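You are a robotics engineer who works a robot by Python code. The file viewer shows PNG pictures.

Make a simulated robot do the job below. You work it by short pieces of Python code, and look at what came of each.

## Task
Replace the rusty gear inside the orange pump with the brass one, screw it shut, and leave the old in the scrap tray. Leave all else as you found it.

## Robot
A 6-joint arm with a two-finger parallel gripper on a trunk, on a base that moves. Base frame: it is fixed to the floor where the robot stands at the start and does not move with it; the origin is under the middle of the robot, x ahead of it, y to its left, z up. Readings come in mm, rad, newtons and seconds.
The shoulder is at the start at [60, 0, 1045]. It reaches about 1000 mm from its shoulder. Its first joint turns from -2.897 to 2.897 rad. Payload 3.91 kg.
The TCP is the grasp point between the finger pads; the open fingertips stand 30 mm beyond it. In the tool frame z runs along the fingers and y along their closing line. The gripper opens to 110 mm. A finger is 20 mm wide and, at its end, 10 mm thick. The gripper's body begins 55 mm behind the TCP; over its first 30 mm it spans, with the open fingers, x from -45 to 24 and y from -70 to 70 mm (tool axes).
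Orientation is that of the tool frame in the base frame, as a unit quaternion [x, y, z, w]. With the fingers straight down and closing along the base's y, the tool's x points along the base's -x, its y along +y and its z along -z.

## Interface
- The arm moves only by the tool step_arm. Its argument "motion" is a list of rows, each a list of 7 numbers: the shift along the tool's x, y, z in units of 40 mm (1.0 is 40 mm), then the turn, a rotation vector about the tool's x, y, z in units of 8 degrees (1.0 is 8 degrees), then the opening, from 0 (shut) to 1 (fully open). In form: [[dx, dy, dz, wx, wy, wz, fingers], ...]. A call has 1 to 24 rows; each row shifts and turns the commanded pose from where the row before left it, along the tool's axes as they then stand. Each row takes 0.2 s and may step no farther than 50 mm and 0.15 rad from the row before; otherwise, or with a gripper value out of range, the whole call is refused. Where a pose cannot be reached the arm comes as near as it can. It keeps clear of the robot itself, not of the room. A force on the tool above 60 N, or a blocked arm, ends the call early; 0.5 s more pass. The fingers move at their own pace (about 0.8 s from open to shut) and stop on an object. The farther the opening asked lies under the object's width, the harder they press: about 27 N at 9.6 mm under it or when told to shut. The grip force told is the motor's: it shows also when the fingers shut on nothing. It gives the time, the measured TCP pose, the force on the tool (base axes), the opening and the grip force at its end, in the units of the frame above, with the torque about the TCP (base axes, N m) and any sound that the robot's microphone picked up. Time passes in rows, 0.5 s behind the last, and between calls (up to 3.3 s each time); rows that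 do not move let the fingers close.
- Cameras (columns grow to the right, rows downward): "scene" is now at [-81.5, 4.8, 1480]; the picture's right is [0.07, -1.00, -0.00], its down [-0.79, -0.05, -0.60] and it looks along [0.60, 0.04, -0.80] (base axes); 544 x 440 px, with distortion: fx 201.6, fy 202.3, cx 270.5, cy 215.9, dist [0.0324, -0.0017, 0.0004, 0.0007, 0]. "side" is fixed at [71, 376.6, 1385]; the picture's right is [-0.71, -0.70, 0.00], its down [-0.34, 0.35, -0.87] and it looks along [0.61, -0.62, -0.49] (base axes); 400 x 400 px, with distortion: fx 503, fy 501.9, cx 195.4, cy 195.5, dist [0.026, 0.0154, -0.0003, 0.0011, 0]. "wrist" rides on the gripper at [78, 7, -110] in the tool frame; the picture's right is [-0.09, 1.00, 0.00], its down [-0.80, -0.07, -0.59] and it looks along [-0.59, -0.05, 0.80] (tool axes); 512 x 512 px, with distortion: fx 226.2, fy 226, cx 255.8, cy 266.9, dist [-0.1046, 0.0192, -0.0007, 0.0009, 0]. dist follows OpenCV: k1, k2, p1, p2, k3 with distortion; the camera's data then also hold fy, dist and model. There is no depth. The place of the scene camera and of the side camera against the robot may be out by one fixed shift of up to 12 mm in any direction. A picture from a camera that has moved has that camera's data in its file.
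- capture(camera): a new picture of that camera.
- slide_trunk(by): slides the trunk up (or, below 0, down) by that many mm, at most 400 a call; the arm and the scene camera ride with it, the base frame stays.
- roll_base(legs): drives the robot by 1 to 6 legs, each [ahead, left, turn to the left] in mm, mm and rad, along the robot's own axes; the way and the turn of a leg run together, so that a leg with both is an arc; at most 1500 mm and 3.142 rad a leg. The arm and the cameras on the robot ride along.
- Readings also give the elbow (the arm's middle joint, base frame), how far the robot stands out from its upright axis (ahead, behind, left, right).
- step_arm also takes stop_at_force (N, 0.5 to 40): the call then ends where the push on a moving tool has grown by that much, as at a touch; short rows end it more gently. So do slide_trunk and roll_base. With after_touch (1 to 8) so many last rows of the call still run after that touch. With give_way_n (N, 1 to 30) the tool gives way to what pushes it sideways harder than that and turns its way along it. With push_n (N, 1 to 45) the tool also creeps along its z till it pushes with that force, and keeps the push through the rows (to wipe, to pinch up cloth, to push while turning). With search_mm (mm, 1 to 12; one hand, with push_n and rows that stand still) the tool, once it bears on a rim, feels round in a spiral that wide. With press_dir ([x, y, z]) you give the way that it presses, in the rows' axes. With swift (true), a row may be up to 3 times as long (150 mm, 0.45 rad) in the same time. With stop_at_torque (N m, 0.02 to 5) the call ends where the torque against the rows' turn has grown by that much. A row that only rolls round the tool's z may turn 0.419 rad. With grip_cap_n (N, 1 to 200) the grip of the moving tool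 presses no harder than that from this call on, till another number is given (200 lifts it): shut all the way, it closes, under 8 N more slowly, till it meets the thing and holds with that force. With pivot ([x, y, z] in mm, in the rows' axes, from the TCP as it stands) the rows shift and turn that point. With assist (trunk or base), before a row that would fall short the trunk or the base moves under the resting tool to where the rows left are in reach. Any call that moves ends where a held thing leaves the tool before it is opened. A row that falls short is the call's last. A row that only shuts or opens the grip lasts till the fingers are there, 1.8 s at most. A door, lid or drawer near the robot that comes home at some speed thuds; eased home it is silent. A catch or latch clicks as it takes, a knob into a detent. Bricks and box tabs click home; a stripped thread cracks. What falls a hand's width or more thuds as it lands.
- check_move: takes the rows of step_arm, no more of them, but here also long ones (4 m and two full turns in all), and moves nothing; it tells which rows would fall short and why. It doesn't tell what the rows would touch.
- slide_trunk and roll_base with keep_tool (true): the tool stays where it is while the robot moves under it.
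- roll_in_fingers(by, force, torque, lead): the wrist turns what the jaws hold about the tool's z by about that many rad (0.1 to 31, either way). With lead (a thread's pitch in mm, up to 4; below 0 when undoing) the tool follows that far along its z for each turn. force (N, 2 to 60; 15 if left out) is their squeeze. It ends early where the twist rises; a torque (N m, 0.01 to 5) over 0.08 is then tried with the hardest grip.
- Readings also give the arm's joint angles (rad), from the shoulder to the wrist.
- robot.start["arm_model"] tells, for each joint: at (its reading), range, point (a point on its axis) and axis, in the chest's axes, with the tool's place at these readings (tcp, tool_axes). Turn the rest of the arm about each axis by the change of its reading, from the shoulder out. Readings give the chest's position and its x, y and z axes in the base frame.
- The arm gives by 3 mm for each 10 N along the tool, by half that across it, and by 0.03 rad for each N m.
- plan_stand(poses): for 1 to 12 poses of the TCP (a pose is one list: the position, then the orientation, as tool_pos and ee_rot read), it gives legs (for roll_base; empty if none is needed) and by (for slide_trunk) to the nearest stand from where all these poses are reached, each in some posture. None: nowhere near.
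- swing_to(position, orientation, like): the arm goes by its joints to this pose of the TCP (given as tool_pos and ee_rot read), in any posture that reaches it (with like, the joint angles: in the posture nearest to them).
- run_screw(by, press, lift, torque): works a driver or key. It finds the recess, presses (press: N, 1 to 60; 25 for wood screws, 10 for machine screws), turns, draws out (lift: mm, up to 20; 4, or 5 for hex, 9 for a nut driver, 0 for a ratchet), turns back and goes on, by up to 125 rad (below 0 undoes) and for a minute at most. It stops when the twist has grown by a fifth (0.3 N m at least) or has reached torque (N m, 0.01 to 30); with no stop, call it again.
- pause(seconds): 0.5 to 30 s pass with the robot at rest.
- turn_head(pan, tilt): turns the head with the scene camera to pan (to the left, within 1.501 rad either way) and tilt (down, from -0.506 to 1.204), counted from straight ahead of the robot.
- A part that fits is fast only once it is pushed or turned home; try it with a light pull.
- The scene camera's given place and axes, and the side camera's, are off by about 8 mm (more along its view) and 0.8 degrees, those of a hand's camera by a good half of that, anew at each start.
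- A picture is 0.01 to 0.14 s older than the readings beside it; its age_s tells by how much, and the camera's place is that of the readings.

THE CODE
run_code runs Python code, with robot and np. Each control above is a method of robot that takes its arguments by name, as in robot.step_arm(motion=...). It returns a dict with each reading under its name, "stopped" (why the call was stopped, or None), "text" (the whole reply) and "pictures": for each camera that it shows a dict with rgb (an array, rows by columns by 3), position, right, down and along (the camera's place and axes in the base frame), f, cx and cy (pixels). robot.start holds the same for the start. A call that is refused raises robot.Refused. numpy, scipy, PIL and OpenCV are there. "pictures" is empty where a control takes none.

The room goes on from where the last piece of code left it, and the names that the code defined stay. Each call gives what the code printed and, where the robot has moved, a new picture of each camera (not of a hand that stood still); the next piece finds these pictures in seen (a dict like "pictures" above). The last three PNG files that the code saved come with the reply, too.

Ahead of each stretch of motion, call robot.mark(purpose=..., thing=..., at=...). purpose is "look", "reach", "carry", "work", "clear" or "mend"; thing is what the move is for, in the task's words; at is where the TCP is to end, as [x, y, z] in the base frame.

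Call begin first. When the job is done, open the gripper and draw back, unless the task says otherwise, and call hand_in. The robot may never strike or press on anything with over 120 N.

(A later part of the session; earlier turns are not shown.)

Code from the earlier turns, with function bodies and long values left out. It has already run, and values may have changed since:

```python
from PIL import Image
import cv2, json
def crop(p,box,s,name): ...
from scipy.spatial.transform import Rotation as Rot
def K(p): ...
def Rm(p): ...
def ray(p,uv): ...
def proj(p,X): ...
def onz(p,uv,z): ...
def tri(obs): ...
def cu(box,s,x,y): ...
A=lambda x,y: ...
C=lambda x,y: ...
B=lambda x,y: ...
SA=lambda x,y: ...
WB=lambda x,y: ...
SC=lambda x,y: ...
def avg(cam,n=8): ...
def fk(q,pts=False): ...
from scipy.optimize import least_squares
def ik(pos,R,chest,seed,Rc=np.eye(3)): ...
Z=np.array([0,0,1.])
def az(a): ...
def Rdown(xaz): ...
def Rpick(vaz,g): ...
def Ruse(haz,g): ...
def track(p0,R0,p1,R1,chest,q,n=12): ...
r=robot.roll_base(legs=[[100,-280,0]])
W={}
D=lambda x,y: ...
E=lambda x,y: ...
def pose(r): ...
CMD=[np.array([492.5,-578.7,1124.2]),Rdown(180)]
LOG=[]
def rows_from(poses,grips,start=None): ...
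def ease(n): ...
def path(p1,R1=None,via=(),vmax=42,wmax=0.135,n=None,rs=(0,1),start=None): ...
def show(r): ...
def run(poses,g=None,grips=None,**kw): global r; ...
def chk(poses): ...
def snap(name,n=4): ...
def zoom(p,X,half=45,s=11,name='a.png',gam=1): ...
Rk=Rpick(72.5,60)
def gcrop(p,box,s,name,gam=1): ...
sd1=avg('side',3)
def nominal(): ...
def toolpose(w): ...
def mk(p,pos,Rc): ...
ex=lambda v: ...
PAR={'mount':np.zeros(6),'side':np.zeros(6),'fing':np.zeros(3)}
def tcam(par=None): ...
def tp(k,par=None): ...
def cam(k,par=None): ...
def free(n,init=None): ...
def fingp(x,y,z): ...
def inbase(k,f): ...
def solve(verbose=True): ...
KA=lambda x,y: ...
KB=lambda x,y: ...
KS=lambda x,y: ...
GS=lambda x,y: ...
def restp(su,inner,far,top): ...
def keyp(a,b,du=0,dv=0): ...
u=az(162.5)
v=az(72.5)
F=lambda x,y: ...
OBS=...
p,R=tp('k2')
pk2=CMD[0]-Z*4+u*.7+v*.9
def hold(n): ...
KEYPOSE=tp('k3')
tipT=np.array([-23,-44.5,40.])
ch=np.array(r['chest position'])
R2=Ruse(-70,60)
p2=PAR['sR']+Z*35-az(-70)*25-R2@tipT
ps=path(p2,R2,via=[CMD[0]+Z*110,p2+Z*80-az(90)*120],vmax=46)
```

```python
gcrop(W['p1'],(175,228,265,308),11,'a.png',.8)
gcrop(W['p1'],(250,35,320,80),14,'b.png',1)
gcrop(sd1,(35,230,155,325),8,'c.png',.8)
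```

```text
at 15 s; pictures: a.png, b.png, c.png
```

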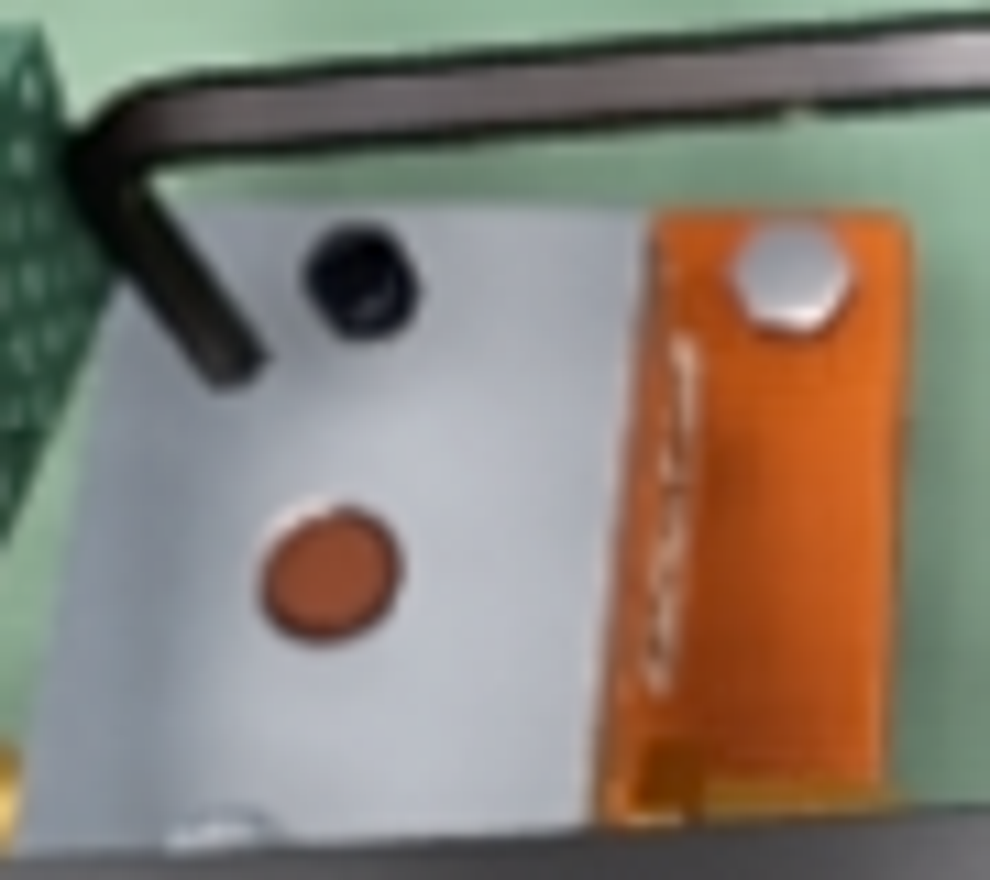

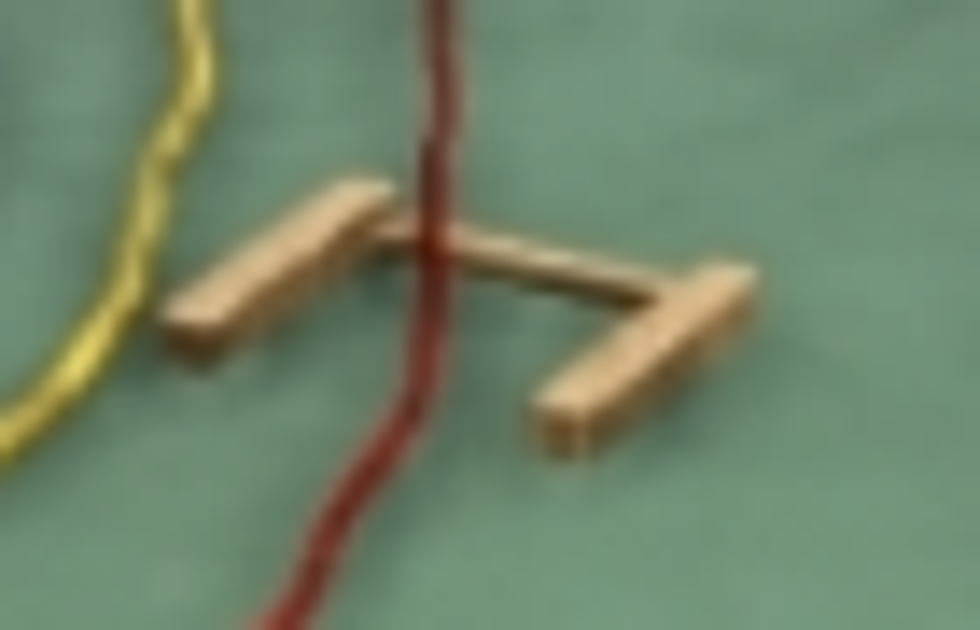

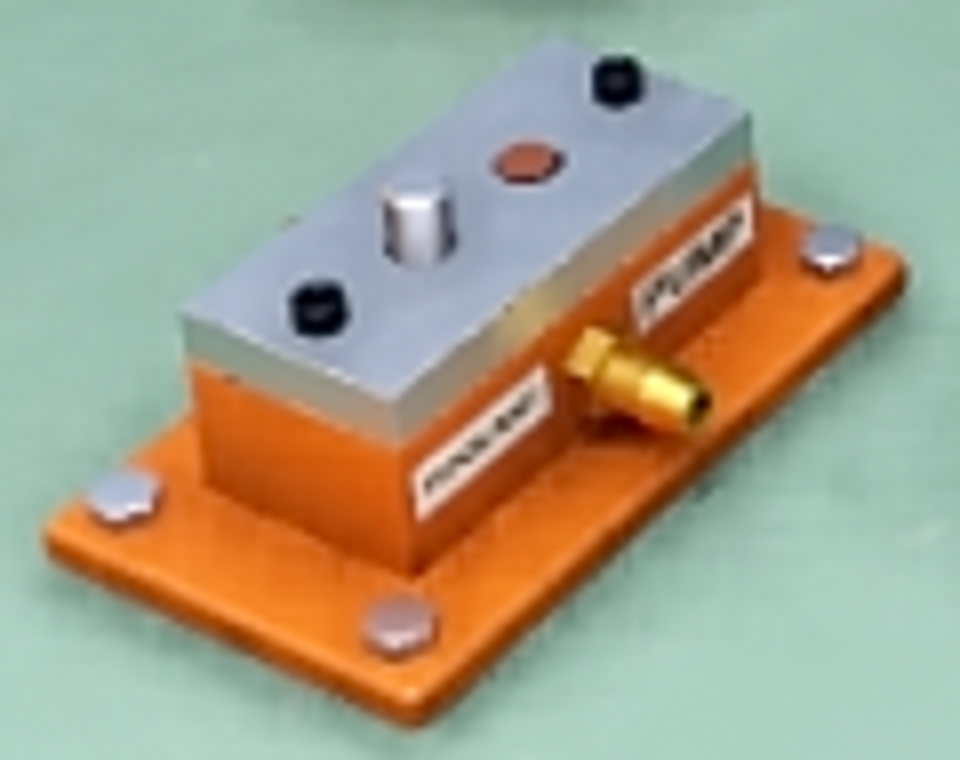

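```python
PA=lambda x,y:cu((175,228),11,x,y);PB=lambda x,y:cu((250,35),14,x,y);PS=lambda x,y:cu((35,230),8,x,y)
# drop free pump points
def uses(o,names):
    class T(dict):
        def __getitem__(s,k):
            if k in names: s.hit=True
            return dict.__getitem__(s,k)
    t=T(PAR);t.hit=False;o[1](t);return t.hit
names=['sL','sR','rust','shaft','bFL','bFR']
OBS[:]=[o for o in OBS if not uses(o,names)]
for n in names: PAR.pop(n)
PAR['pump']=np.array([603.5,48.7,933,104.5]);PAR['pd']=np.array([51,26,42,14.5,10,14,1.]);PAR['bolt']=np.array([64,32,895.])
def pp(fa,fb,fz):
    def f(par):
        x,y,z,a=par['pump'];d=par['pd'];return np.array([x,y,z+fz(d)])+az(a)*fa(d)+az(a+90)*fb(d)
    return f
lidc=lambda sa,sb,bot=0:pp(lambda d:sa*d[0],lambda d:sb*d[1],lambda d:-bot*d[4])
scr=lambda sa,h=2.5:pp(lambda d:sa*d[2],lambda d:0,lambda d:h)
rust=pp(lambda d:-d[3],lambda d:0,lambda d:d[6]);shaft=pp(lambda d:d[3],lambda d:0,lambda d:d[5])
def bolt(sa,sb):
    def f(par):
        x,y,z,a=par['pump'];d=par['bolt'];return np.array([x,y,d[2]])+az(a)*sa*d[0]+az(a+90)*sb*d[1]
    return f
OBS+=[('side',lidc(1,1),PS(400,399),.4),('side',lidc(1,-1),PS(181,315),.4),('side',lidc(-1,-1),PS(558,34),.5),('side',lidc(-1,1),PS(753,113),.4),('side',lidc(1,1,1),PS(403,449),.4),('side',lidc(1,-1,1),PS(187,362),.4),('side',lidc(-1,1,1),PS(756,160),.4),
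('side',scr(1),PS(319,309),.25),('side',scr(-1),PS(617,81),.25),('side',rust,PS(527,160),.3),('side',shaft,PS(418,183),.6),('side',bolt(1,1),PS(400,618),.4),('side',bolt(1,-1),PS(123,492),.4),('side',bolt(-1,1),PS(831,244),.4),
('w0',lidc(1,1),C(799,587),.5),('w0',lidc(-1,1),C(346,711),.5),('w0',lidc(-1,-1),C(325,851),.7),('w0',lidc(1,-1),C(746,742),.7),('w0',scr(1),C(741,686),.3),('w0',scr(-1),C(385,779),.3),('w0',rust,C(493,741),.3),('w0',shaft,C(657,735),.7),('w0',bolt(1,1),C(738,450),.5),('w0',bolt(-1,1),C(213,596),.5),
('p1',scr(-1),PA(361,281),.25),('p1',rust,PA(331,574),.3),('p1',lidc(-1,1),PA(649,208),.4),('p1',bolt(-1,1),PA(793,273),.4),
('p1',restp(-1,0,1,1),PB(160,320),.5),('p1',restp(1,1,1,1),PB(533,408),.5),('p1',restp(1,0,1,1),PB(584,416),.5),('p1',restp(1,0,0,1),PB(762,268),.5),('p1',restp(-1,1,0,1),PB(400,184),.5)]
G=lambda x,y:cu((150,180),5,x,y)
OBS+=[('k4',restp(-1,0,1,1),G(261,191),.4),('k4',restp(-1,1,1,1),G(310,189),.4),('k4',restp(1,1,1,1),G(639,160),.4),('k4',restp(1,0,1,1),G(695,158),.4),
('k3',restp(-1,1,1,1),G(304,408),.4),('k3',restp(1,1,1,1),G(668,382),.4),('k3',restp(1,0,1,1),G(727,379),.4),('k3',restp(1,0,0,1),G(767,173),.4),('k3',restp(1,1,0,1),G(682,179),.4)]
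solve()
SR=scr(-1,5)(PAR);SL=scr(1,5)(PAR);print(SR,SL)
from scipy.ndimage import gaussian_filter, map_coordinates
from scipy.spatial import ConvexHull
def sdf(poly,xx,yy):
    h=ConvexHull(poly).equations
    return np.max(h[:,0,None,None]*xx+h[:,1,None,None]*yy+h[:,2,None,None],0)
def gray(w): return w['rgb'].astype(float).mean(2)
def edges(img,poly,step=.7,rad=2.2,sign=1,keep=None):
    # sub-pixel edge points (half-way level) across the outline of a convex polygon; sign=1: dark inside
    h=ConvexHull(poly);pts=poly[h.vertices];pts=np.r_[pts,pts[:1]];L=np.r_[0,np.cumsum(np.linalg.norm(np.diff(pts,axis=0),axis=1))];out=[]
    for s in np.arange(step/2,L[-1],step):
        i=np.searchsorted(L,s)-1;t=(pts[i+1]-pts[i])/(L[i+1]-L[i]);q=pts[i]+t*(s-L[i]);n=np.array([t[1],-t[0]])
        if keep and not keep(q): continue
        k=np.linspace(-rad,rad,45);v=sign*map_coordinates(img,[(q[1]+k*n[1]),(q[0]+k*n[0])],order=3,prefilter=False)
        g=np.maximum(np.gradient(v),0)**2
        if v[-1]-v[0]<15: continue
        out.append(q+n*(g*k).sum()/g.sum())
    return np.array(out)
def dist(poly,pts):
    h=ConvexHull(poly).equations;return np.max(pts@h[:,:2].T+h[:,2],1)
def fitsil(img,model,x0,sig,keep=None,sign=1,it=4):
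    x=np.array(x0,float);x0=x.copy()
    for i in range(it):
        e=edges(img,model(x),keep=keep,sign=sign,rad=2.6 if i<1 else 2.0)
        s=least_squares(lambda y:np.r_[dist(model(y),e)/.3,(y-x0)/np.array(sig)],x,loss='soft_l1');x=s.x
    return x,e,np.std(dist(model(x),e))
def overlay(w,box,s,name,polys=(),pts=(),gam=.7):
    im=(255*(w['rgb']/255.)**gam).astype(np.uint8);im=np.array(Image.fromarray(im).crop(box).resize(((box[2]-box[0])*s,(box[3]-box[1])*s),Image.BICUBIC))
    T=lambda q:((np.array(q)-box[:2]+.5)*s-.5).round().astype(np.int32)
    for q in polys: cv2.polylines(im,[T(q[ConvexHull(q).vertices])],True,(255,255,0),1,cv2.LINE_AA)
    for q in pts: cv2.circle(im,tuple(int(a) for a in T(q)),2,(255,0,0),-1)
    Image.fromarray(im).save(name)
def cyl(c,rad,z0,z1,n=32):
    a=np.arange(n)*2*np.pi/n;ring=np.c_[np.cos(a)*rad+c[0],np.sin(a)*rad+c[1]]
    return np.r_[np.c_[ring,np.full(n,z0)],np.c_[ring,np.full(n,z1)]]
c=cam('p1');g=gray(W['p1']);zl=PAR['pump'][2]
m=lambda x:proj(c,cyl(x[:2],x[2],zl,zl+x[3]))
xs,e,sd=fitsil(g,m,[*SR[:2],4.25,5],[3,3,2,2]);print('screw',xs,sd)
tc=tcam()
def shortarm(x,L0=8):
    bx,by,bz,gam,L,af,roll,tilt=x;ga=np.radians(gam)
    v=np.array([-np.sin(ga),np.radians(tilt),np.cos(ga)]);n=np.array([-np.cos(ga),0,-np.sin(ga)]);uu=np.array([0,1.,0])
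    a=np.radians(np.arange(6)*60+roll);ring=af/np.sqrt(3)*(np.cos(a)[:,None]*uu+np.sin(a)[:,None]*n)
    b=np.array([bx,by,bz]);return np.r_[b+v*L0+ring,b+v*L+ring]
pol=[]
for roll in (0,30):
    m2=lambda x:proj(tc,shortarm(x))
    xk,e2,sd=fitsil(g,m2,[4.6,-44.7,24,60,32,4.3,roll,0],[.5,1,.5,1,3,1,.1,1],keep=lambda q:q[1]>251 or (q[1]>247 and q[0]>189));print('key',xk,sd,shortarm(xk)[6:].mean(0));pol.append(m2(xk))
    overlay(W['p1'],(178,235,222,270),22,'ab'[roll//30]+'.png',[m(xs),pol[-1]],np.r_[e,e2],.5)
```

```text
tool [[0.2, -0.1], [-0.0, 0.1], [-0.3, -0.1], [0.1, 0.1], [-0.1, -0.0], [-0.1, -0.0], [-0.0, 0.0]]
side [[0.1, -0.3], [-0.3, 0.2], [0.2, -0.5], [0.1, -0.2], [-0.7, 0.3], [0.5, -0.3], [-0.4, -0.2], [0.1, 0.4], [-0.1, 0.6], [0.0, 0.0], [-0.7, -0.3], [-0.1, -1.1], [-1.1, -0.2], [-0.1, -0.8], [-0.3, 0.4], [0.1, -0.2], [-0.1, -0.1], [0.2, 0.3], [0.2, 0.1], [0.2, 0.2], [-0.1, 0.3], [0.3, 0.2], [-0.0, 0.1], [0.1, -0.0]]
k1 [[-0.1, 0.2], [-0.1, 0.0], [0.4, -0.0], [0.4, -0.3], [-0.2, -0.1], [0.0, 0.0], [-0.1, -0.1], [-0.1, 0.0], [-0.1, -0.3], [0.3, -0.0], [0.2, -0.0], [0.1, -0.3], [-0.5, 0.5]]
w1 [[0.1, 0.2], [-0.1, 0.0], [-0.2, 0.3], [-0.0, -0.1], [0.5, -0.2], [0.1, -0.1], [0.2, 0.5], [-0.1, -0.2], [0.3, 0.1]]
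w0 [[-0.3, -0.5], [-1.1, 0.0], [0.8, 0.2], [0.0, 0.1], [-0.2, -0.3], [0.5, -0.5], [0.4, 0.5], [0.2, 0.1], [-0.1, -0.3], [-0.1, 0.1], [-0.0, 0.2], [-0.2, 1.1], [0.1, 0.3], [0.2, 0.1]]
k2 [[-0.2, 0.4], [-0.3, 0.2], [0.2, 0.1], [0.7, -0.2], [0.2, -0.0], [-0.4, 0.0], [-0.7, 0.1], [0.7, -0.0], [-0.1, -0.1], [0.9, -0.1], [-0.4, -0.7]]
p1 [[0.2, 0.1], [-0.2, 0.0], [0.0, -0.2], [-0.2, -0.1], [-0.1, -0.5], [-0.2, -0.4], [0.1, 0.0], [0.2, 0.4], [-0.3, 0.4]]
k4 [[-0.0, 0.2], [0.6, -0.4], [0.0, 0.2], [-0.4, -0.2]]
k3 [[0.2, 0.1], [-0.5, 0.2], [-0.3, -0.0], [-0.1, -0.0], [0.5, -0.1]]
mount [ 4.56  0.43  3.01 -0.23  0.01 -0.04] +- [0.33 0.32 0.83 0.07 0.1  0.06]
side [ 1.13  8.01 -6.28  0.12  0.22 -0.73] +- [2.4  1.62 2.41 0.14 0.14 0.12]
fing [-0.57  0.61 -0.09] +- [0.11 0.29 0.29]
rest [ 663.97 -545.56  880.63   72.23    9.84   79.69   55.94    6.85] +- [0.31 0.5  0.5  0.15 0.13 0.35 0.31 0.3 ]
key [ 617.64 -517.09  163.01   92.42   31.74] +- [0.34 0.52 0.37 0.5  0.75]
gtop [503.24 -16.58 911.98] +- [0.96 0.95 1.21]
v_w0 [ 0.01 -0.05  0.    0.   -0.01 -0.04] +- [0.32 0.34 0.33 0.06 0.06 0.06]
v_w1 [ 0.12  0.14  0.06  0.03 -0.02  0.01] +- [0.33 0.34 0.34 0.07 0.06 0.07]
v_k1 [-0.14 -0.11 -0.24 -0.03  0.    0.03] +- [0.21 0.26 0.26 0.07 0.07 0.07]
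v_k2 [-0.03 -0.17  0.16 -0.02 -0.01 -0.01] +- [0.21 0.27 0.23 0.07 0.07 0.07]
pump [605.91  50.32 931.11 104.45] +- [0.55 0.58 0.88 0.22]
pd [51.69 24.98 42.28 14.97 12.36 13.06  0.2 ] +- [0.28 0.27 0.25 0.3  0.53 0.95 0.45]
bolt [ 64.07  33.12 893.42] +- [0.35 0.34 0.98]
v_k3 [ 0.15  0.08  0.17  0.01 -0.01 -0.02] +- [0.22 0.3  0.25 0.07 0.07 0.07]
v_k4 [-0.07  0.08 -0.12  0.    0.01  0.  ] +- [0.25 0.3  0.28 0.07 0.07 0.07]
v_p1 [-0.04  0.01 -0.03  0.   -0.    0.01] +- [0.33 0.35 0.34 0.06 0.07 0.06]
[616.46   9.38 936.11] [595.36  91.27 936.11]
screw [616.45   9.66   4.63   5.26] 0.0630216234008598
key [  4.53 -45.41  23.9   60.11  32.19   4.74   0.    -0.03] 0.11270766897700597 [-23.37 -45.43  39.94]
key [  4.52 -45.4   23.89  60.25  32.48   4.35  30.    -0.06] 0.12828624089077006 [-23.68 -45.43  40.01]
at 15 s; pictures: a.png, b.png
```

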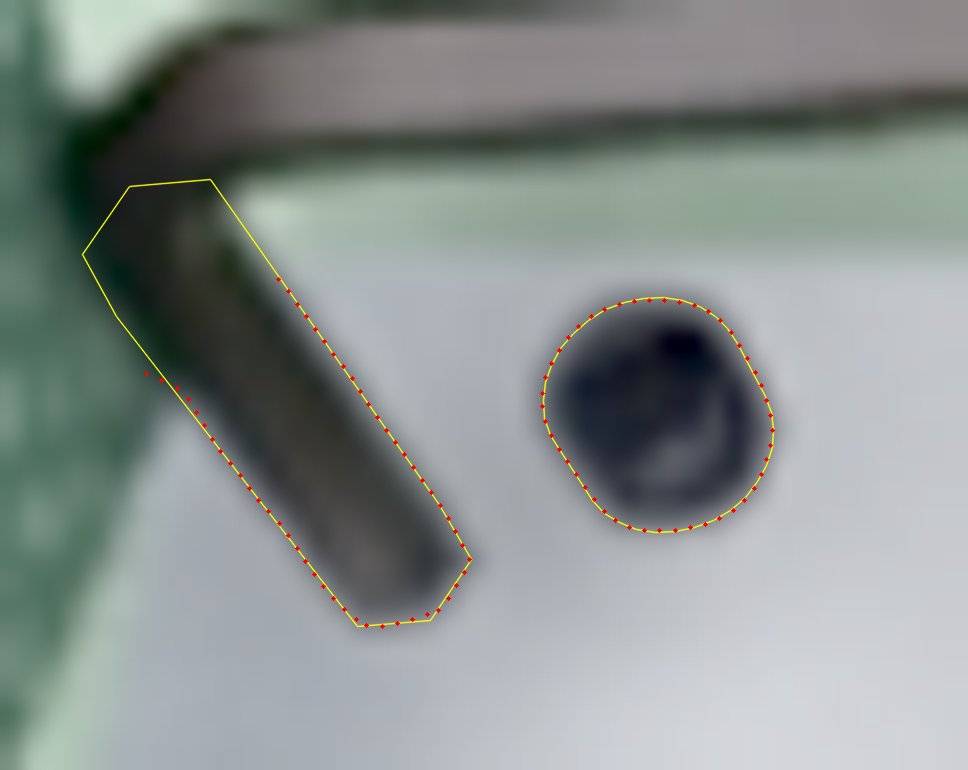

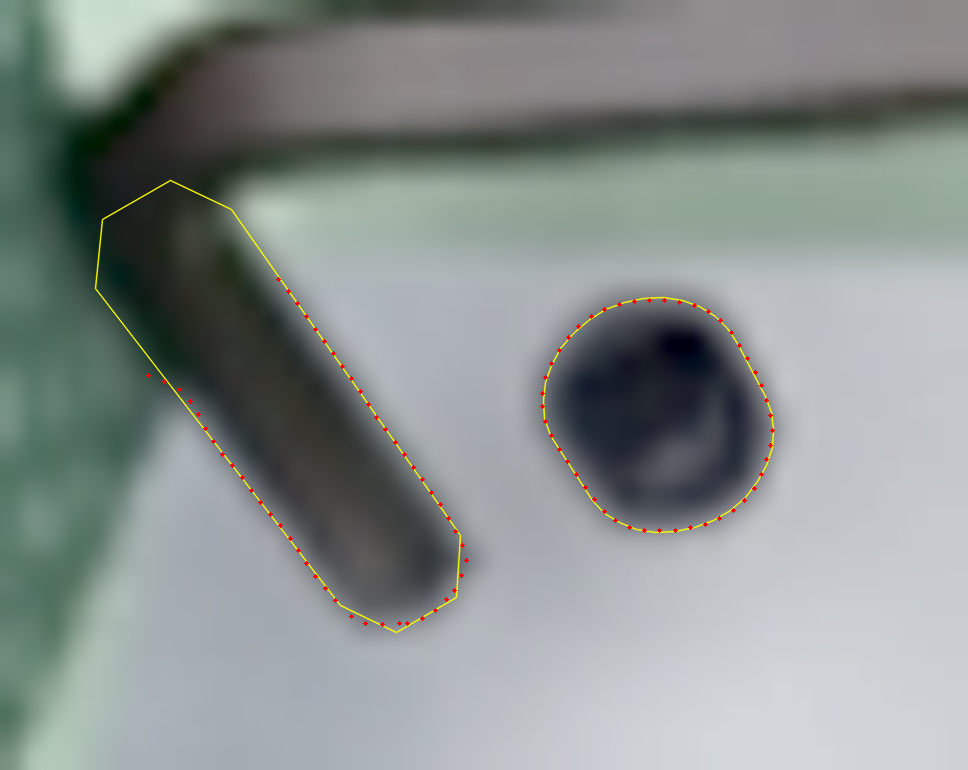

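```python
tipT=np.array([-23.15,-45.3,39.7]);SR=np.array([616.45,9.6,936.1])
def tipnow(k): p,R=tp(k);return p+R@tipT
print('tip err now',tipnow('p1')-(CMD[0]+CMD[1]@tipT))
R2=Ruse(-90,60);p2=SR+Z*5-R2@tipT
run(path(p2,R2,via=[p2+Z*20],n=7),0)
snap('p2');print(tipnow('p2'))
def seehead(k,S0,name='a.png',zl=None,tip=None):
    c=cam(k);g=gray(W[k]);zl=S0[2]-5 if zl is None else zl
    kp=proj(tcam(),shortarm(XK))
    m=lambda x:proj(c,cyl(x[:2],x[2],zl-.1,zl+x[3]))
    xs,e,sd=fitsil(g,m,[*S0[:2],4.58,5.15],[3,3,.03,.03],keep=lambda q:dist(kp,q[None])[0]>1.5)
    t=tipnow(k);print(k,'head',xs,round(sd,2),len(e),'tip',t,'head-tip',xs[:2]-t[:2],'height',t[2]-S0[2])
    overlay(W[k],(172,232,216,276),20,name,[m(xs),kp],e,.5)
    return np.r_[xs[:2]-t[:2],0]
XK=np.array([4.53,-45.41,23.9,60.11,32.19,4.74,0,0])
d=seehead('p2',SR)
```

```text
tip err now [ 0.4   0.45 -1.93]
t 17.1 pos [571.   32.7 978.9] err [-0.15  0.29 -2.1 ] rot err(deg) [-0.34  0.05  0.25] F [0.3, 0.1, -0.2] M [0.01, 0.01, -0.03] gap 93.7 grip 27.1 q [-0.956, 1.052, 0.0, 1.127, -0.553, 1.873, -0.52] chest z 1044.5 stopped None
{"joints allow a turn about the tool's z of": [3.491, -2.443]}
[616.8    9.65 939.68]
p2 head [616.4    9.47   4.65   5.15] 0.08 41 tip [616.8    9.65 939.68] head-tip [-0.4  -0.18] height 3.5801281738755506
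at 17 s; pictures: scene, wrist, side, a.png
```

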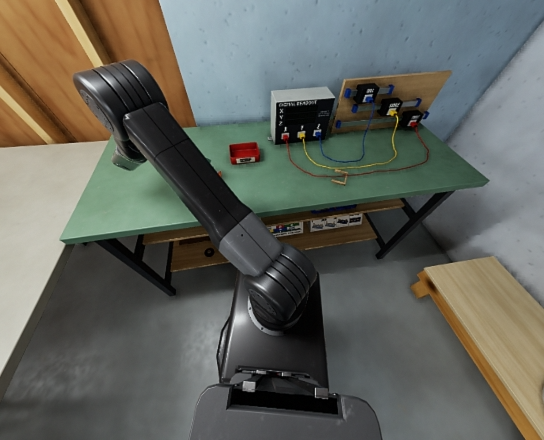

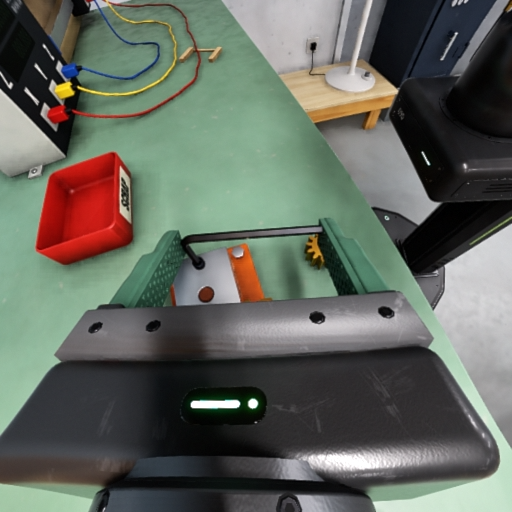

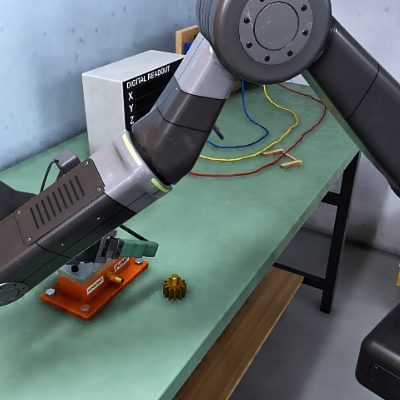

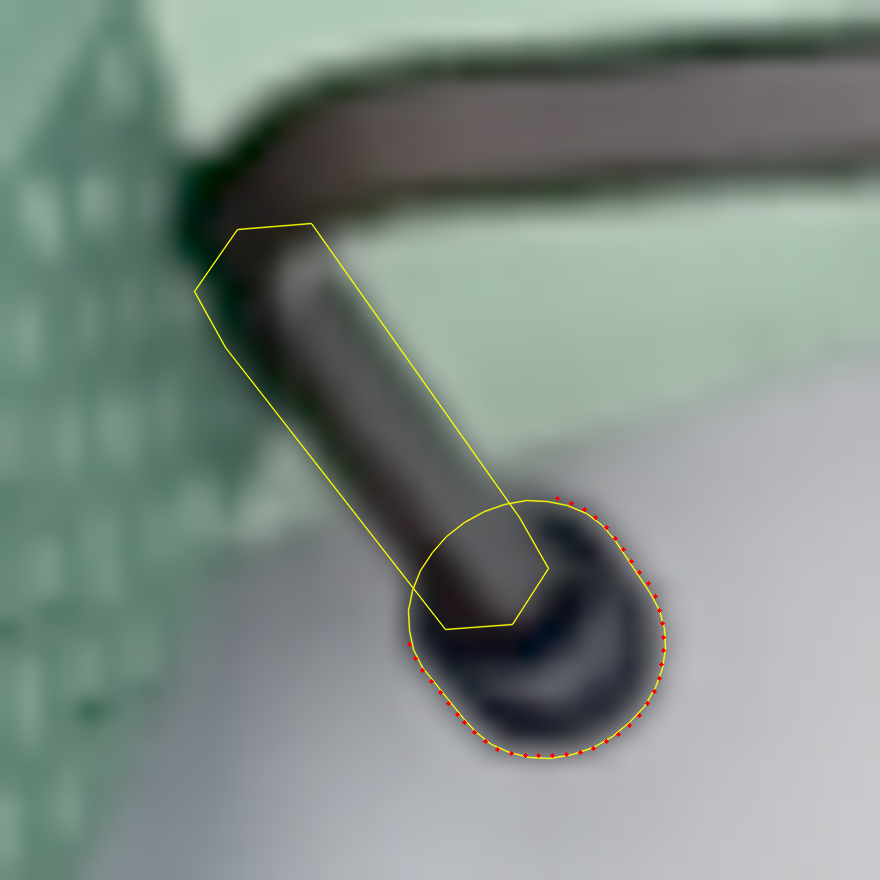

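```python
def lin(d,n,start=None):
    p,R=start or CMD;return [(p+np.array(d,float)*(i+1)/n,R) for i in range(n)]
robot.mark(purpose="work",thing="set the hex key in the right lid screw and loosen it",at=list(map(float,SR-Z*2.5-Ruse(0,60)@tipT)))
a=lin(d-Z*1.5,1);ps=a+lin(-Z*6,12,a[-1])
run(ps,0,stop_at_force=3);print(r['text'][:300])
snap('p3');d=seehead('p3',SR)
```

```text
t 20.1 pos [570.7  33.4 974.7] err [-0.05  1.17  1.2 ] rot err(deg) [-0.34  0.05  0.25] F [-0.5, -0.5, 0.6] M [0.01, -0.05, 0.03] gap 93.7 grip 27.0 q [-0.956, 1.058, 0.0, 1.131, -0.553, 1.864, -0.515] chest z 1044.4 stopped stopped in row 13: the force on the tool changed by as much as was asked; the commanded pose now lies on the row's line, as far along as the tool got
{"joints allow a turn about the tool's z of": [3.491, -2.443], 'stopped in row 13': "the force on the tool changed by as much as was asked; the commanded pose now lies on the row's line, as far along as the tool got"}
time: 20.1
tool_pos: [570.7, 33.4, 974.7]
ee_rot: [0.613, -0.61, 0.356, 0.355]
contact_force: [-0.5, -0.5, 0.6]
moment: [0.01, -0.05, 0.03]
finger_gap: 93.7
grasp_force: 27.0
joint angles: [-0.956, 1.058, 0.0, 1.131, -0.553, 1.864, -0.515]
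elbow: [358.5, 8.2, 1296.9]
joints allow a turn about the to
p3 head [615.93  10.98   4.67   5.15] 0.07 43 tip [616.32  10.47 935.23] head-tip [-0.39  0.51] height -0.8715635126199004
at 20 s; pictures: scene, wrist, side, a.png
```

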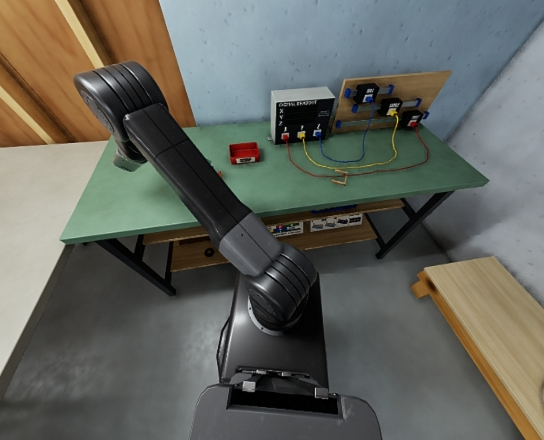

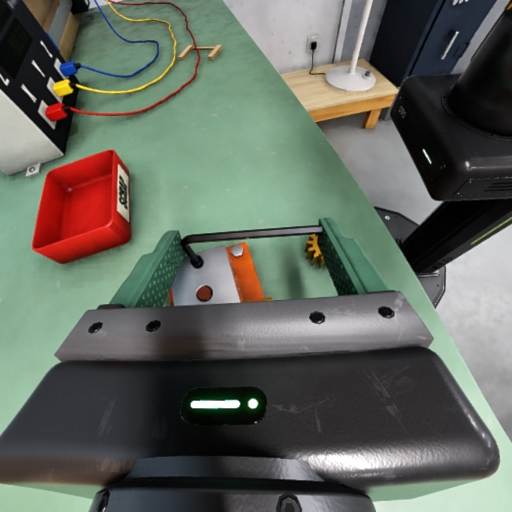

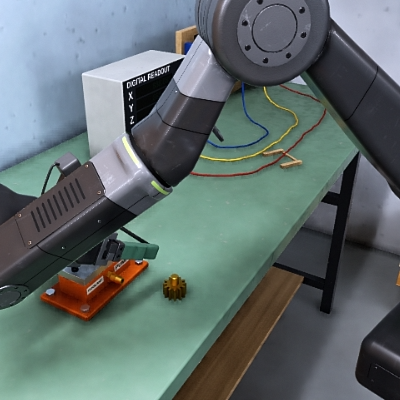

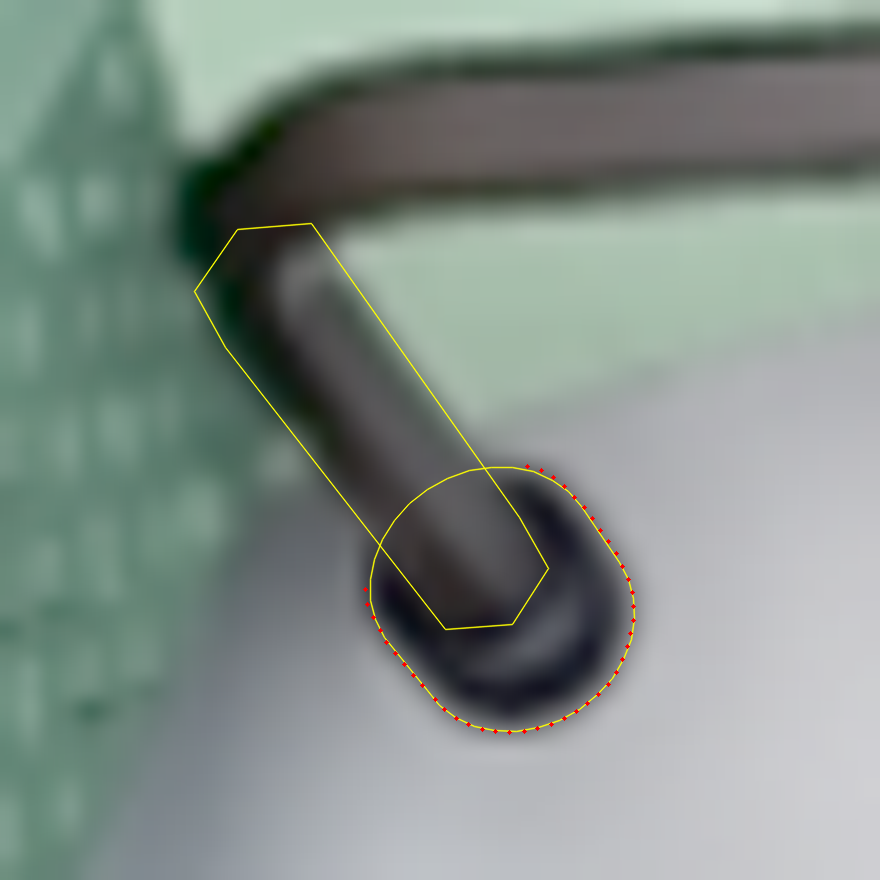

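```python
CMD[0],CMD[1]=LOG[-1][1]+Z*3.0,LOG[-1][2]
def turnkey(deg,step=2.7,lead=1,shift=(0,0,0),**kw):
    global r
    n=int(np.ceil(abs(deg)/step));R=CMD[1];upT=R.T@Z
    rows=[[*map(float,R.T@np.array(shift)/40/max(lead,1)),0,0,0,0]]*lead+[[0,0,0,*map(float,upT*deg/n/8),0]]*n
    tip=CMD[0]+R@tipT+np.array(shift)
    if 'push_n' in kw: kw['press_dir']=list(map(float,-upT))
    r=robot.step_arm(motion=rows,pivot=list(map(float,tipT)),**kw)
    p,Rm_=pose(r)
    done=deg if not r['stopped'] else np.degrees(Rot.from_matrix(Rm_@R.T).as_rotvec()[2])
    CMD[1]=ex(Z*done)@R;CMD[0]=tip-CMD[1]@tipT
    show(r);LOG.append((r,CMD[0].copy(),CMD[1].copy()))
    M=np.array(r['moment'])-np.cross(Rm_@tipT/1000,r['contact_force'])
    print('turned',round(done,1),'heading',round(np.degrees(np.arctan2(Rm_[1,2],Rm_[0,2])),1),'tip',p+Rm_@tipT,'M about tip',M)
turnkey(33,push_n=5,stop_at_torque=.2,lead=2)
snap('p4');d=seehead('p4',SR-Z*.7)
```

```text
t 23.5 pos [566.3   3.9 973. ] err [ 0.66  0.03 -3.5 ] rot err(deg) [ 0.25 -0.74 -0.2 ] F [0.7, -0.5, 5.6] M [0.0, -0.25, -0.01] gap 93.7 grip 26.9 q [-1.021, 0.888, 0.0, 1.581, -0.922, 1.412, -0.592] chest z 1044.5 stopped None
{"joints allow a turn about the tool's z of": [3.491, -2.269]}
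turned 33 heading -56.8 tip [617.24   9.44 933.78] M about tip [-0.01  0.06  0.02]
p4 head [617.68   9.22   4.74   5.15] 0.08 44 tip [617.38   9.37 933.46] head-tip [ 0.31 -0.14] height -1.9414622280010008
at 24 s; pictures: scene, wrist, side, a.png
```

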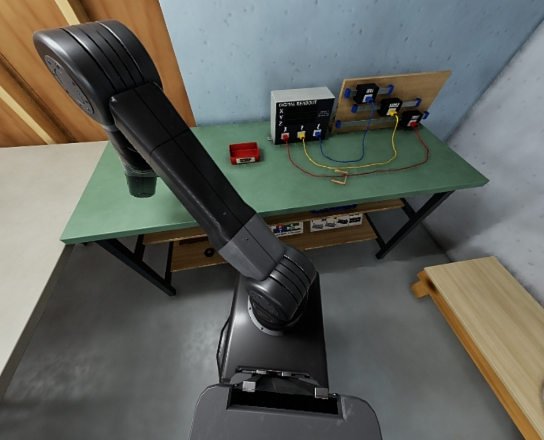

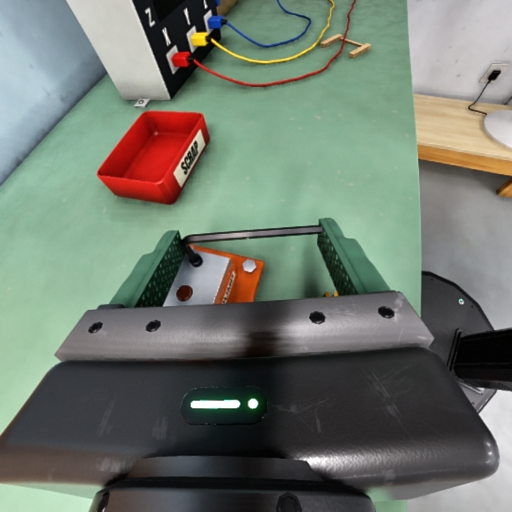

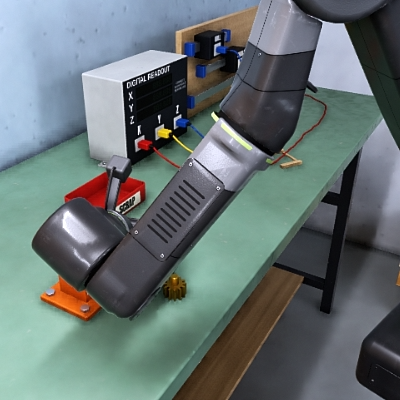

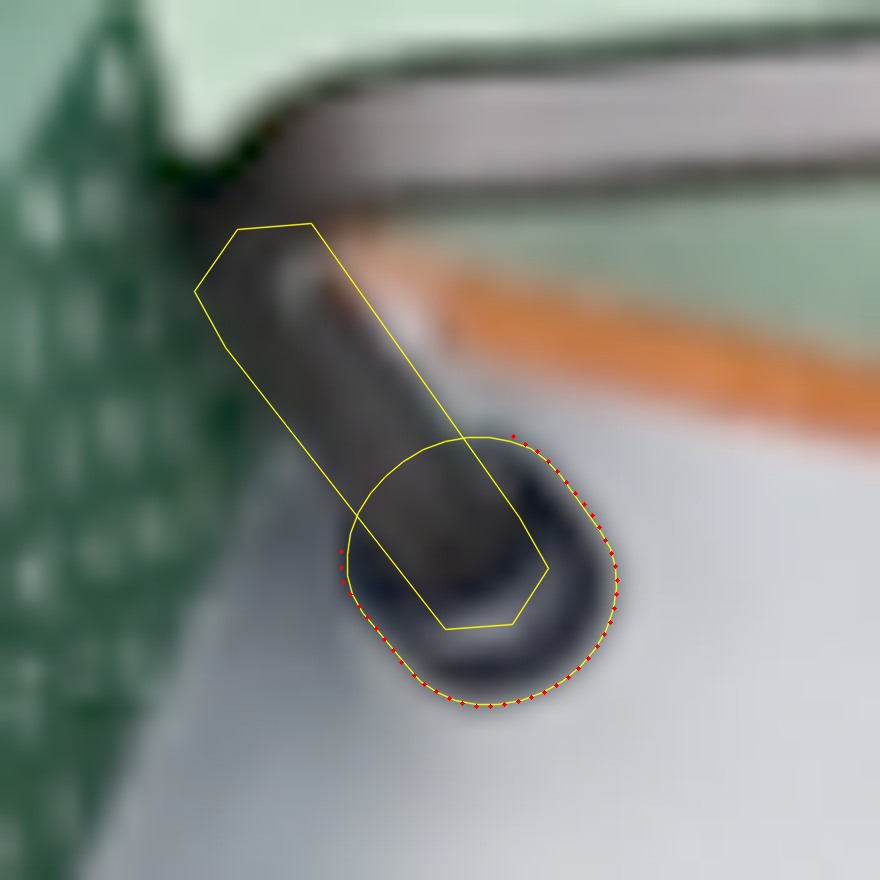

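```python
CMD[0]=CMD[0]-Z*3
for i in range(2):
    turnkey(10,step=3.4,push_n=5,stop_at_torque=1.2,lead=0)
snap('p5');d=seehead('p5',SR-Z*.3)
```

```text
t 24.5 pos [567.3  -4.2 971.5] err [-0.06  0.59 -2.  ] rot err(deg) [-0.14 -0.9  -0.1 ] F [2.1, -0.5, 6.1] M [0.11, -0.34, -0.02] gap 93.7 grip 26.7 q [-1.016, 0.841, 0.0, 1.712, -1.073, 1.283, -0.579] chest z 1044.5 stopped None
{"joints allow a turn about the tool's z of": [3.491, -2.269]}
turned 10 heading -46.8 tip [616.63   9.84 932.34] M about tip [0.04 0.04 0.03]
t 25.6 pos [571.1 -13.2 971.8] err [ 0.53 -0.17 -1.7 ] rot err(deg) [ 0.08 -1.   -0.07] F [2.6, 0.7, 4.9] M [0.12, -0.29, -0.02] gap 93.7 grip 26.7 q [-0.988, 0.794, 0.0, 1.84, -1.26, 1.155, -0.545] chest z 1044.5 stopped None
{"joints allow a turn about the tool's z of": [3.491, -2.443]}
turned 10 heading -36.7 tip [617.29   9.25 932.73] M about tip [-0.02  0.04  0.01]
p5 head [616.27   9.87   4.67   5.15] 0.08 43 tip [616.81   9.88 932.58] head-tip [-0.53 -0.  ] height -3.221408487586359
at 26 s; pictures: scene, wrist, side, a.png
```

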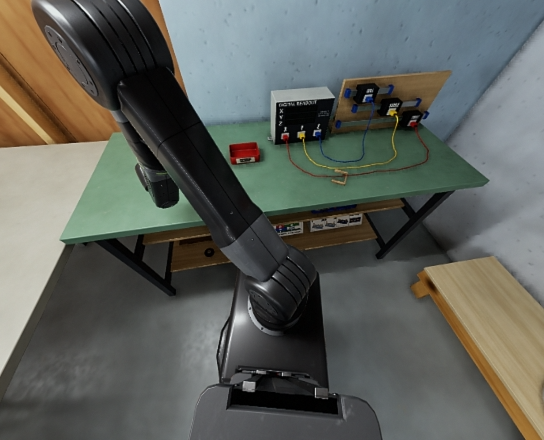

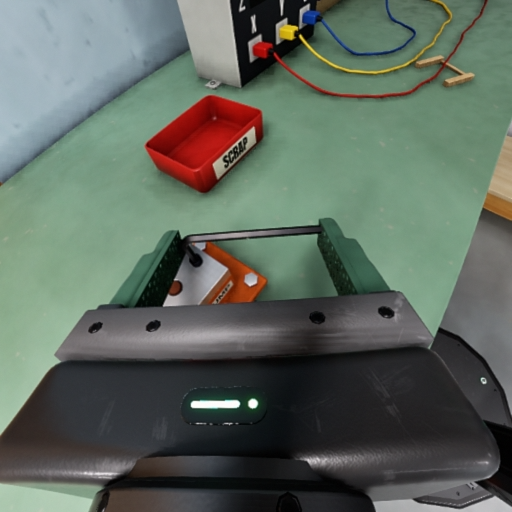

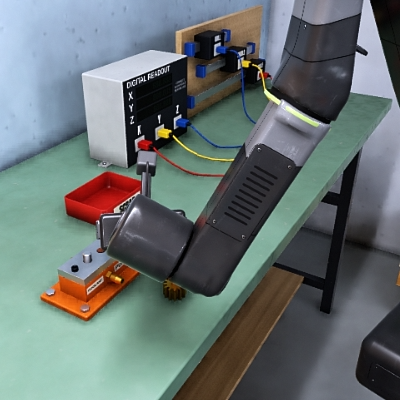

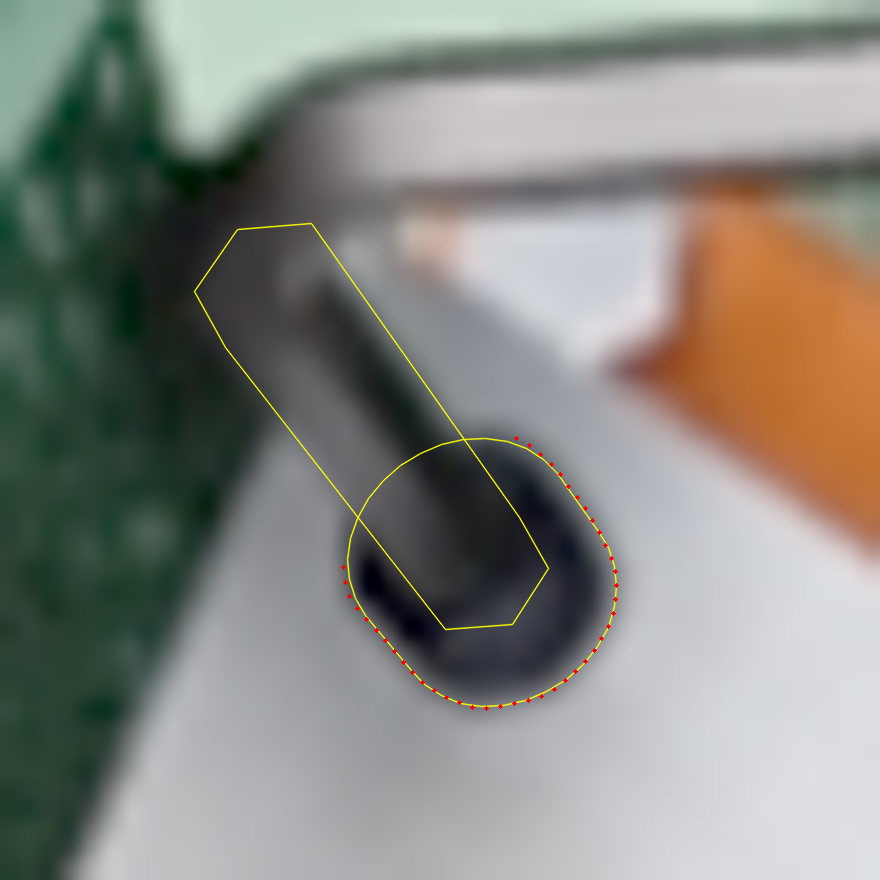

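```python
turnkey(40,step=4,push_n=5,stop_at_torque=.1,lead=0);print(r['text'][-400:])
snap('p6');d=seehead('p6',SR-Z*.3)
```

```text
t 28.1 pos [596.7 -35.6 972.1] err [ 1.06  1.41 -1.4 ] rot err(deg) [ 0.39 -0.15  0.  ] F [2.6, 2.9, 5.3] M [0.34, -0.18, -0.07] gap 93.6 grip 26.9 q [-0.581, 0.663, 0.0, 2.119, -2.457, 0.756, -0.25] chest z 1044.3 stopped None
{"joints allow a turn about the tool's z of": [3.142, -2.618]}
turned 40 heading 3.2 tip [617.21  11.1  932.57] M about tip [-0.02  0.03 -0.01]
9, -2.457, 0.756, -0.25]
elbow: [346.3, -151.3, 1416.0]
joints allow a turn about the tool's z of: [3.142, -2.618]
trunk travel left (down, up): [-460.0, 80.0]
robot x, y, heading: [98.6, -277.9, -0.002]
stands out: [532.0, 280.0, 304.0, 280.0]
chest position: [100.1, -275.7, 1044.3]
chest axes: [[1.0, 0.0002, -0.0007], [-0.0002, 1.0, -0.0009], [0.0007, 0.0009, 1.0]]
head pan, tilt: [0.068, 0.922]
p6 head [616.5   10.92   4.62   5.15] 0.12 42 tip [616.41  11.12 933.07] head-tip [ 0.09 -0.2 ] height -2.7328735986361608
at 28 s; pictures: scene, wrist, side, a.png
```

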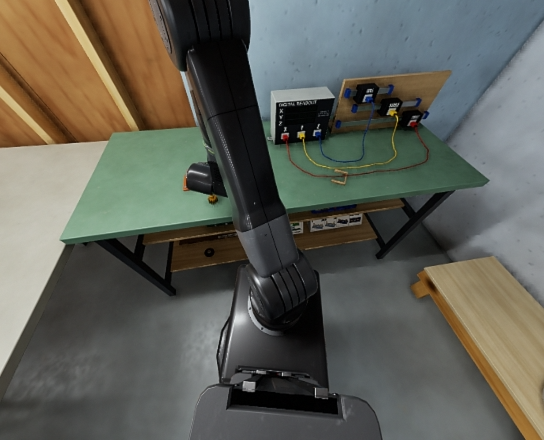

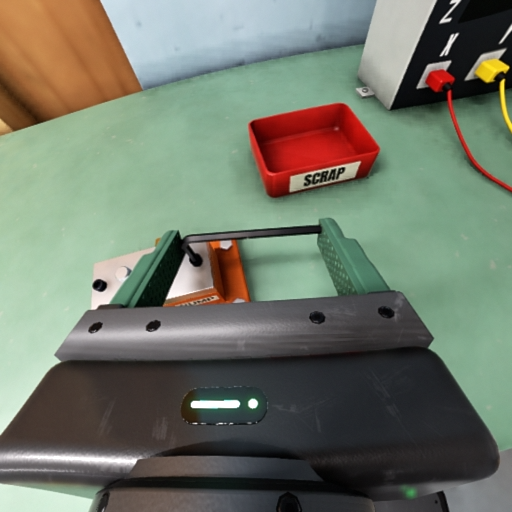

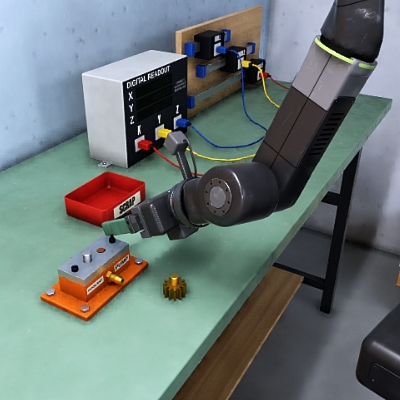

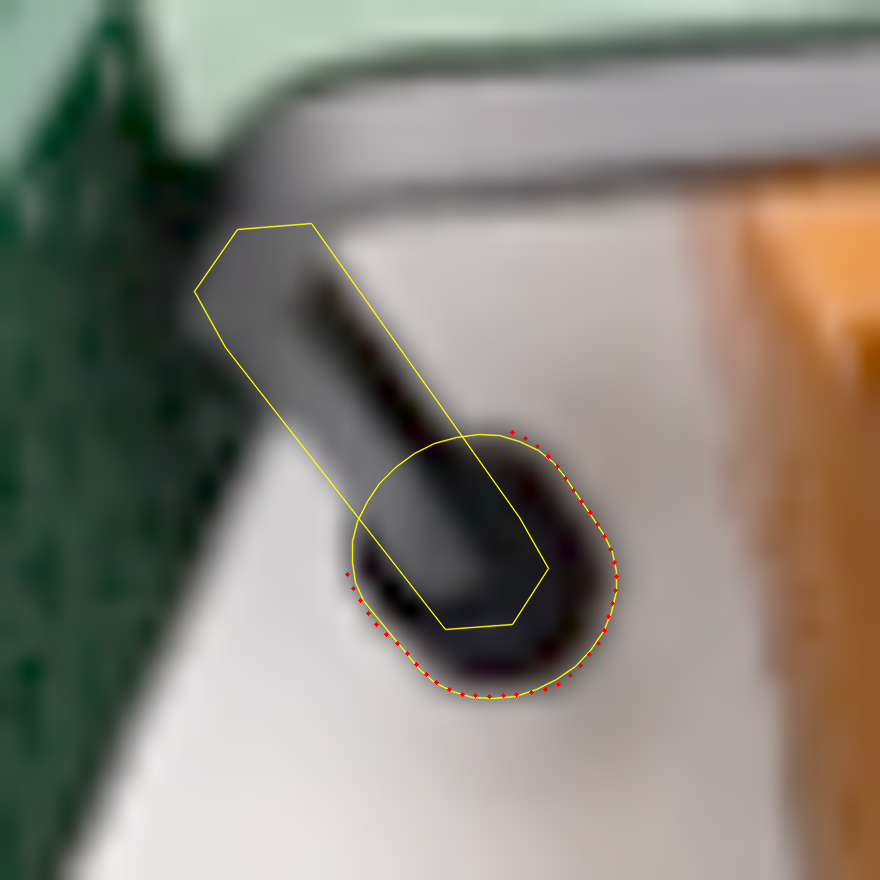

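```python
c=cam('p6');g=gray(W['p6']);zl=930.8
m=lambda x:proj(c,cyl(x[:2],x[2],zl-.1,zl+x[3]))
xs,e,sd=fitsil(g,m,[*SL[:2],4.6,5.15],[3,3,1,1]);print('screw L',xs,sd,SL)
SR=np.array([616.6,9.9,935.7]);SL=np.array([595.4,91.6,935.7])
CMD[0]=CMD[0]+Z*(932.8+.7-(CMD[0]+CMD[1]@tipT)[2])
def tippath(t1,R1,via=(),n=8,rs=(0,1),start=None,pt=None):
    pt=tipT if pt is None else pt
    p0,R0=start or CMD
    return [(t-R@pt,R) for t,R in path(t1,R1,via=via,n=n,rs=rs,start=(p0+R0@pt,R0))]
R2=Ruse(-20,60);t1=SL+np.array([-.2,0,5.5])
robot.mark(purpose="carry",thing="hex key to the left lid screw",at=list(map(float,SL-R2@tipT)))
a=lin([.3,.5,7],2);t0=a[-1][0]+a[-1][1]@tipT
ps=a+tippath(t1,R2,via=[t0+Z*32,t1+Z*32],n=8,start=a[-1]);print(np.array([p+R@tipT for p,R in ps]))
run(ps,0)
snap('p7');d=seehead('p7',SL)
```

```text
screw L [595.77  92.67   4.65   5.26] 0.06671140740305762 [595.36  91.27 936.11]
[[616.2    9.67 937.  ]
 [616.35   9.92 940.5 ]
 [616.21  10.47 944.9 ]
 [614.28  17.9  955.54]
 [610.23  33.56 962.7 ]
 [605.8   50.64 964.85]
 [601.37  67.76 963.04]
 [597.29  83.54 956.16]
 [595.34  91.05 945.6 ]
 [595.2   91.6  941.2 ]]
t 30.5 pos [558.5  57.4 978.4] err [ 0.22  0.57 -2.7 ] rot err(deg) [ 0.01 -0.05 -0.06] F [0.1, 0.3, -0.4] M [0.0, 0.01, 0.04] gap 93.7 grip 27.2 q [-1.058, 0.777, 0.0, 1.843, -1.422, 1.044, -0.604] chest z 1043.9 stopped None
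{"joints allow a turn about the tool's z of": [3.491, -2.269]}
p7 head [596.11  92.48   4.64   5.15] 0.11 42 tip [595.2   91.47 938.9 ] head-tip [0.91 1.  ] height 3.197885909825345
at 30 s; pictures: scene, wrist, side, a.png
```

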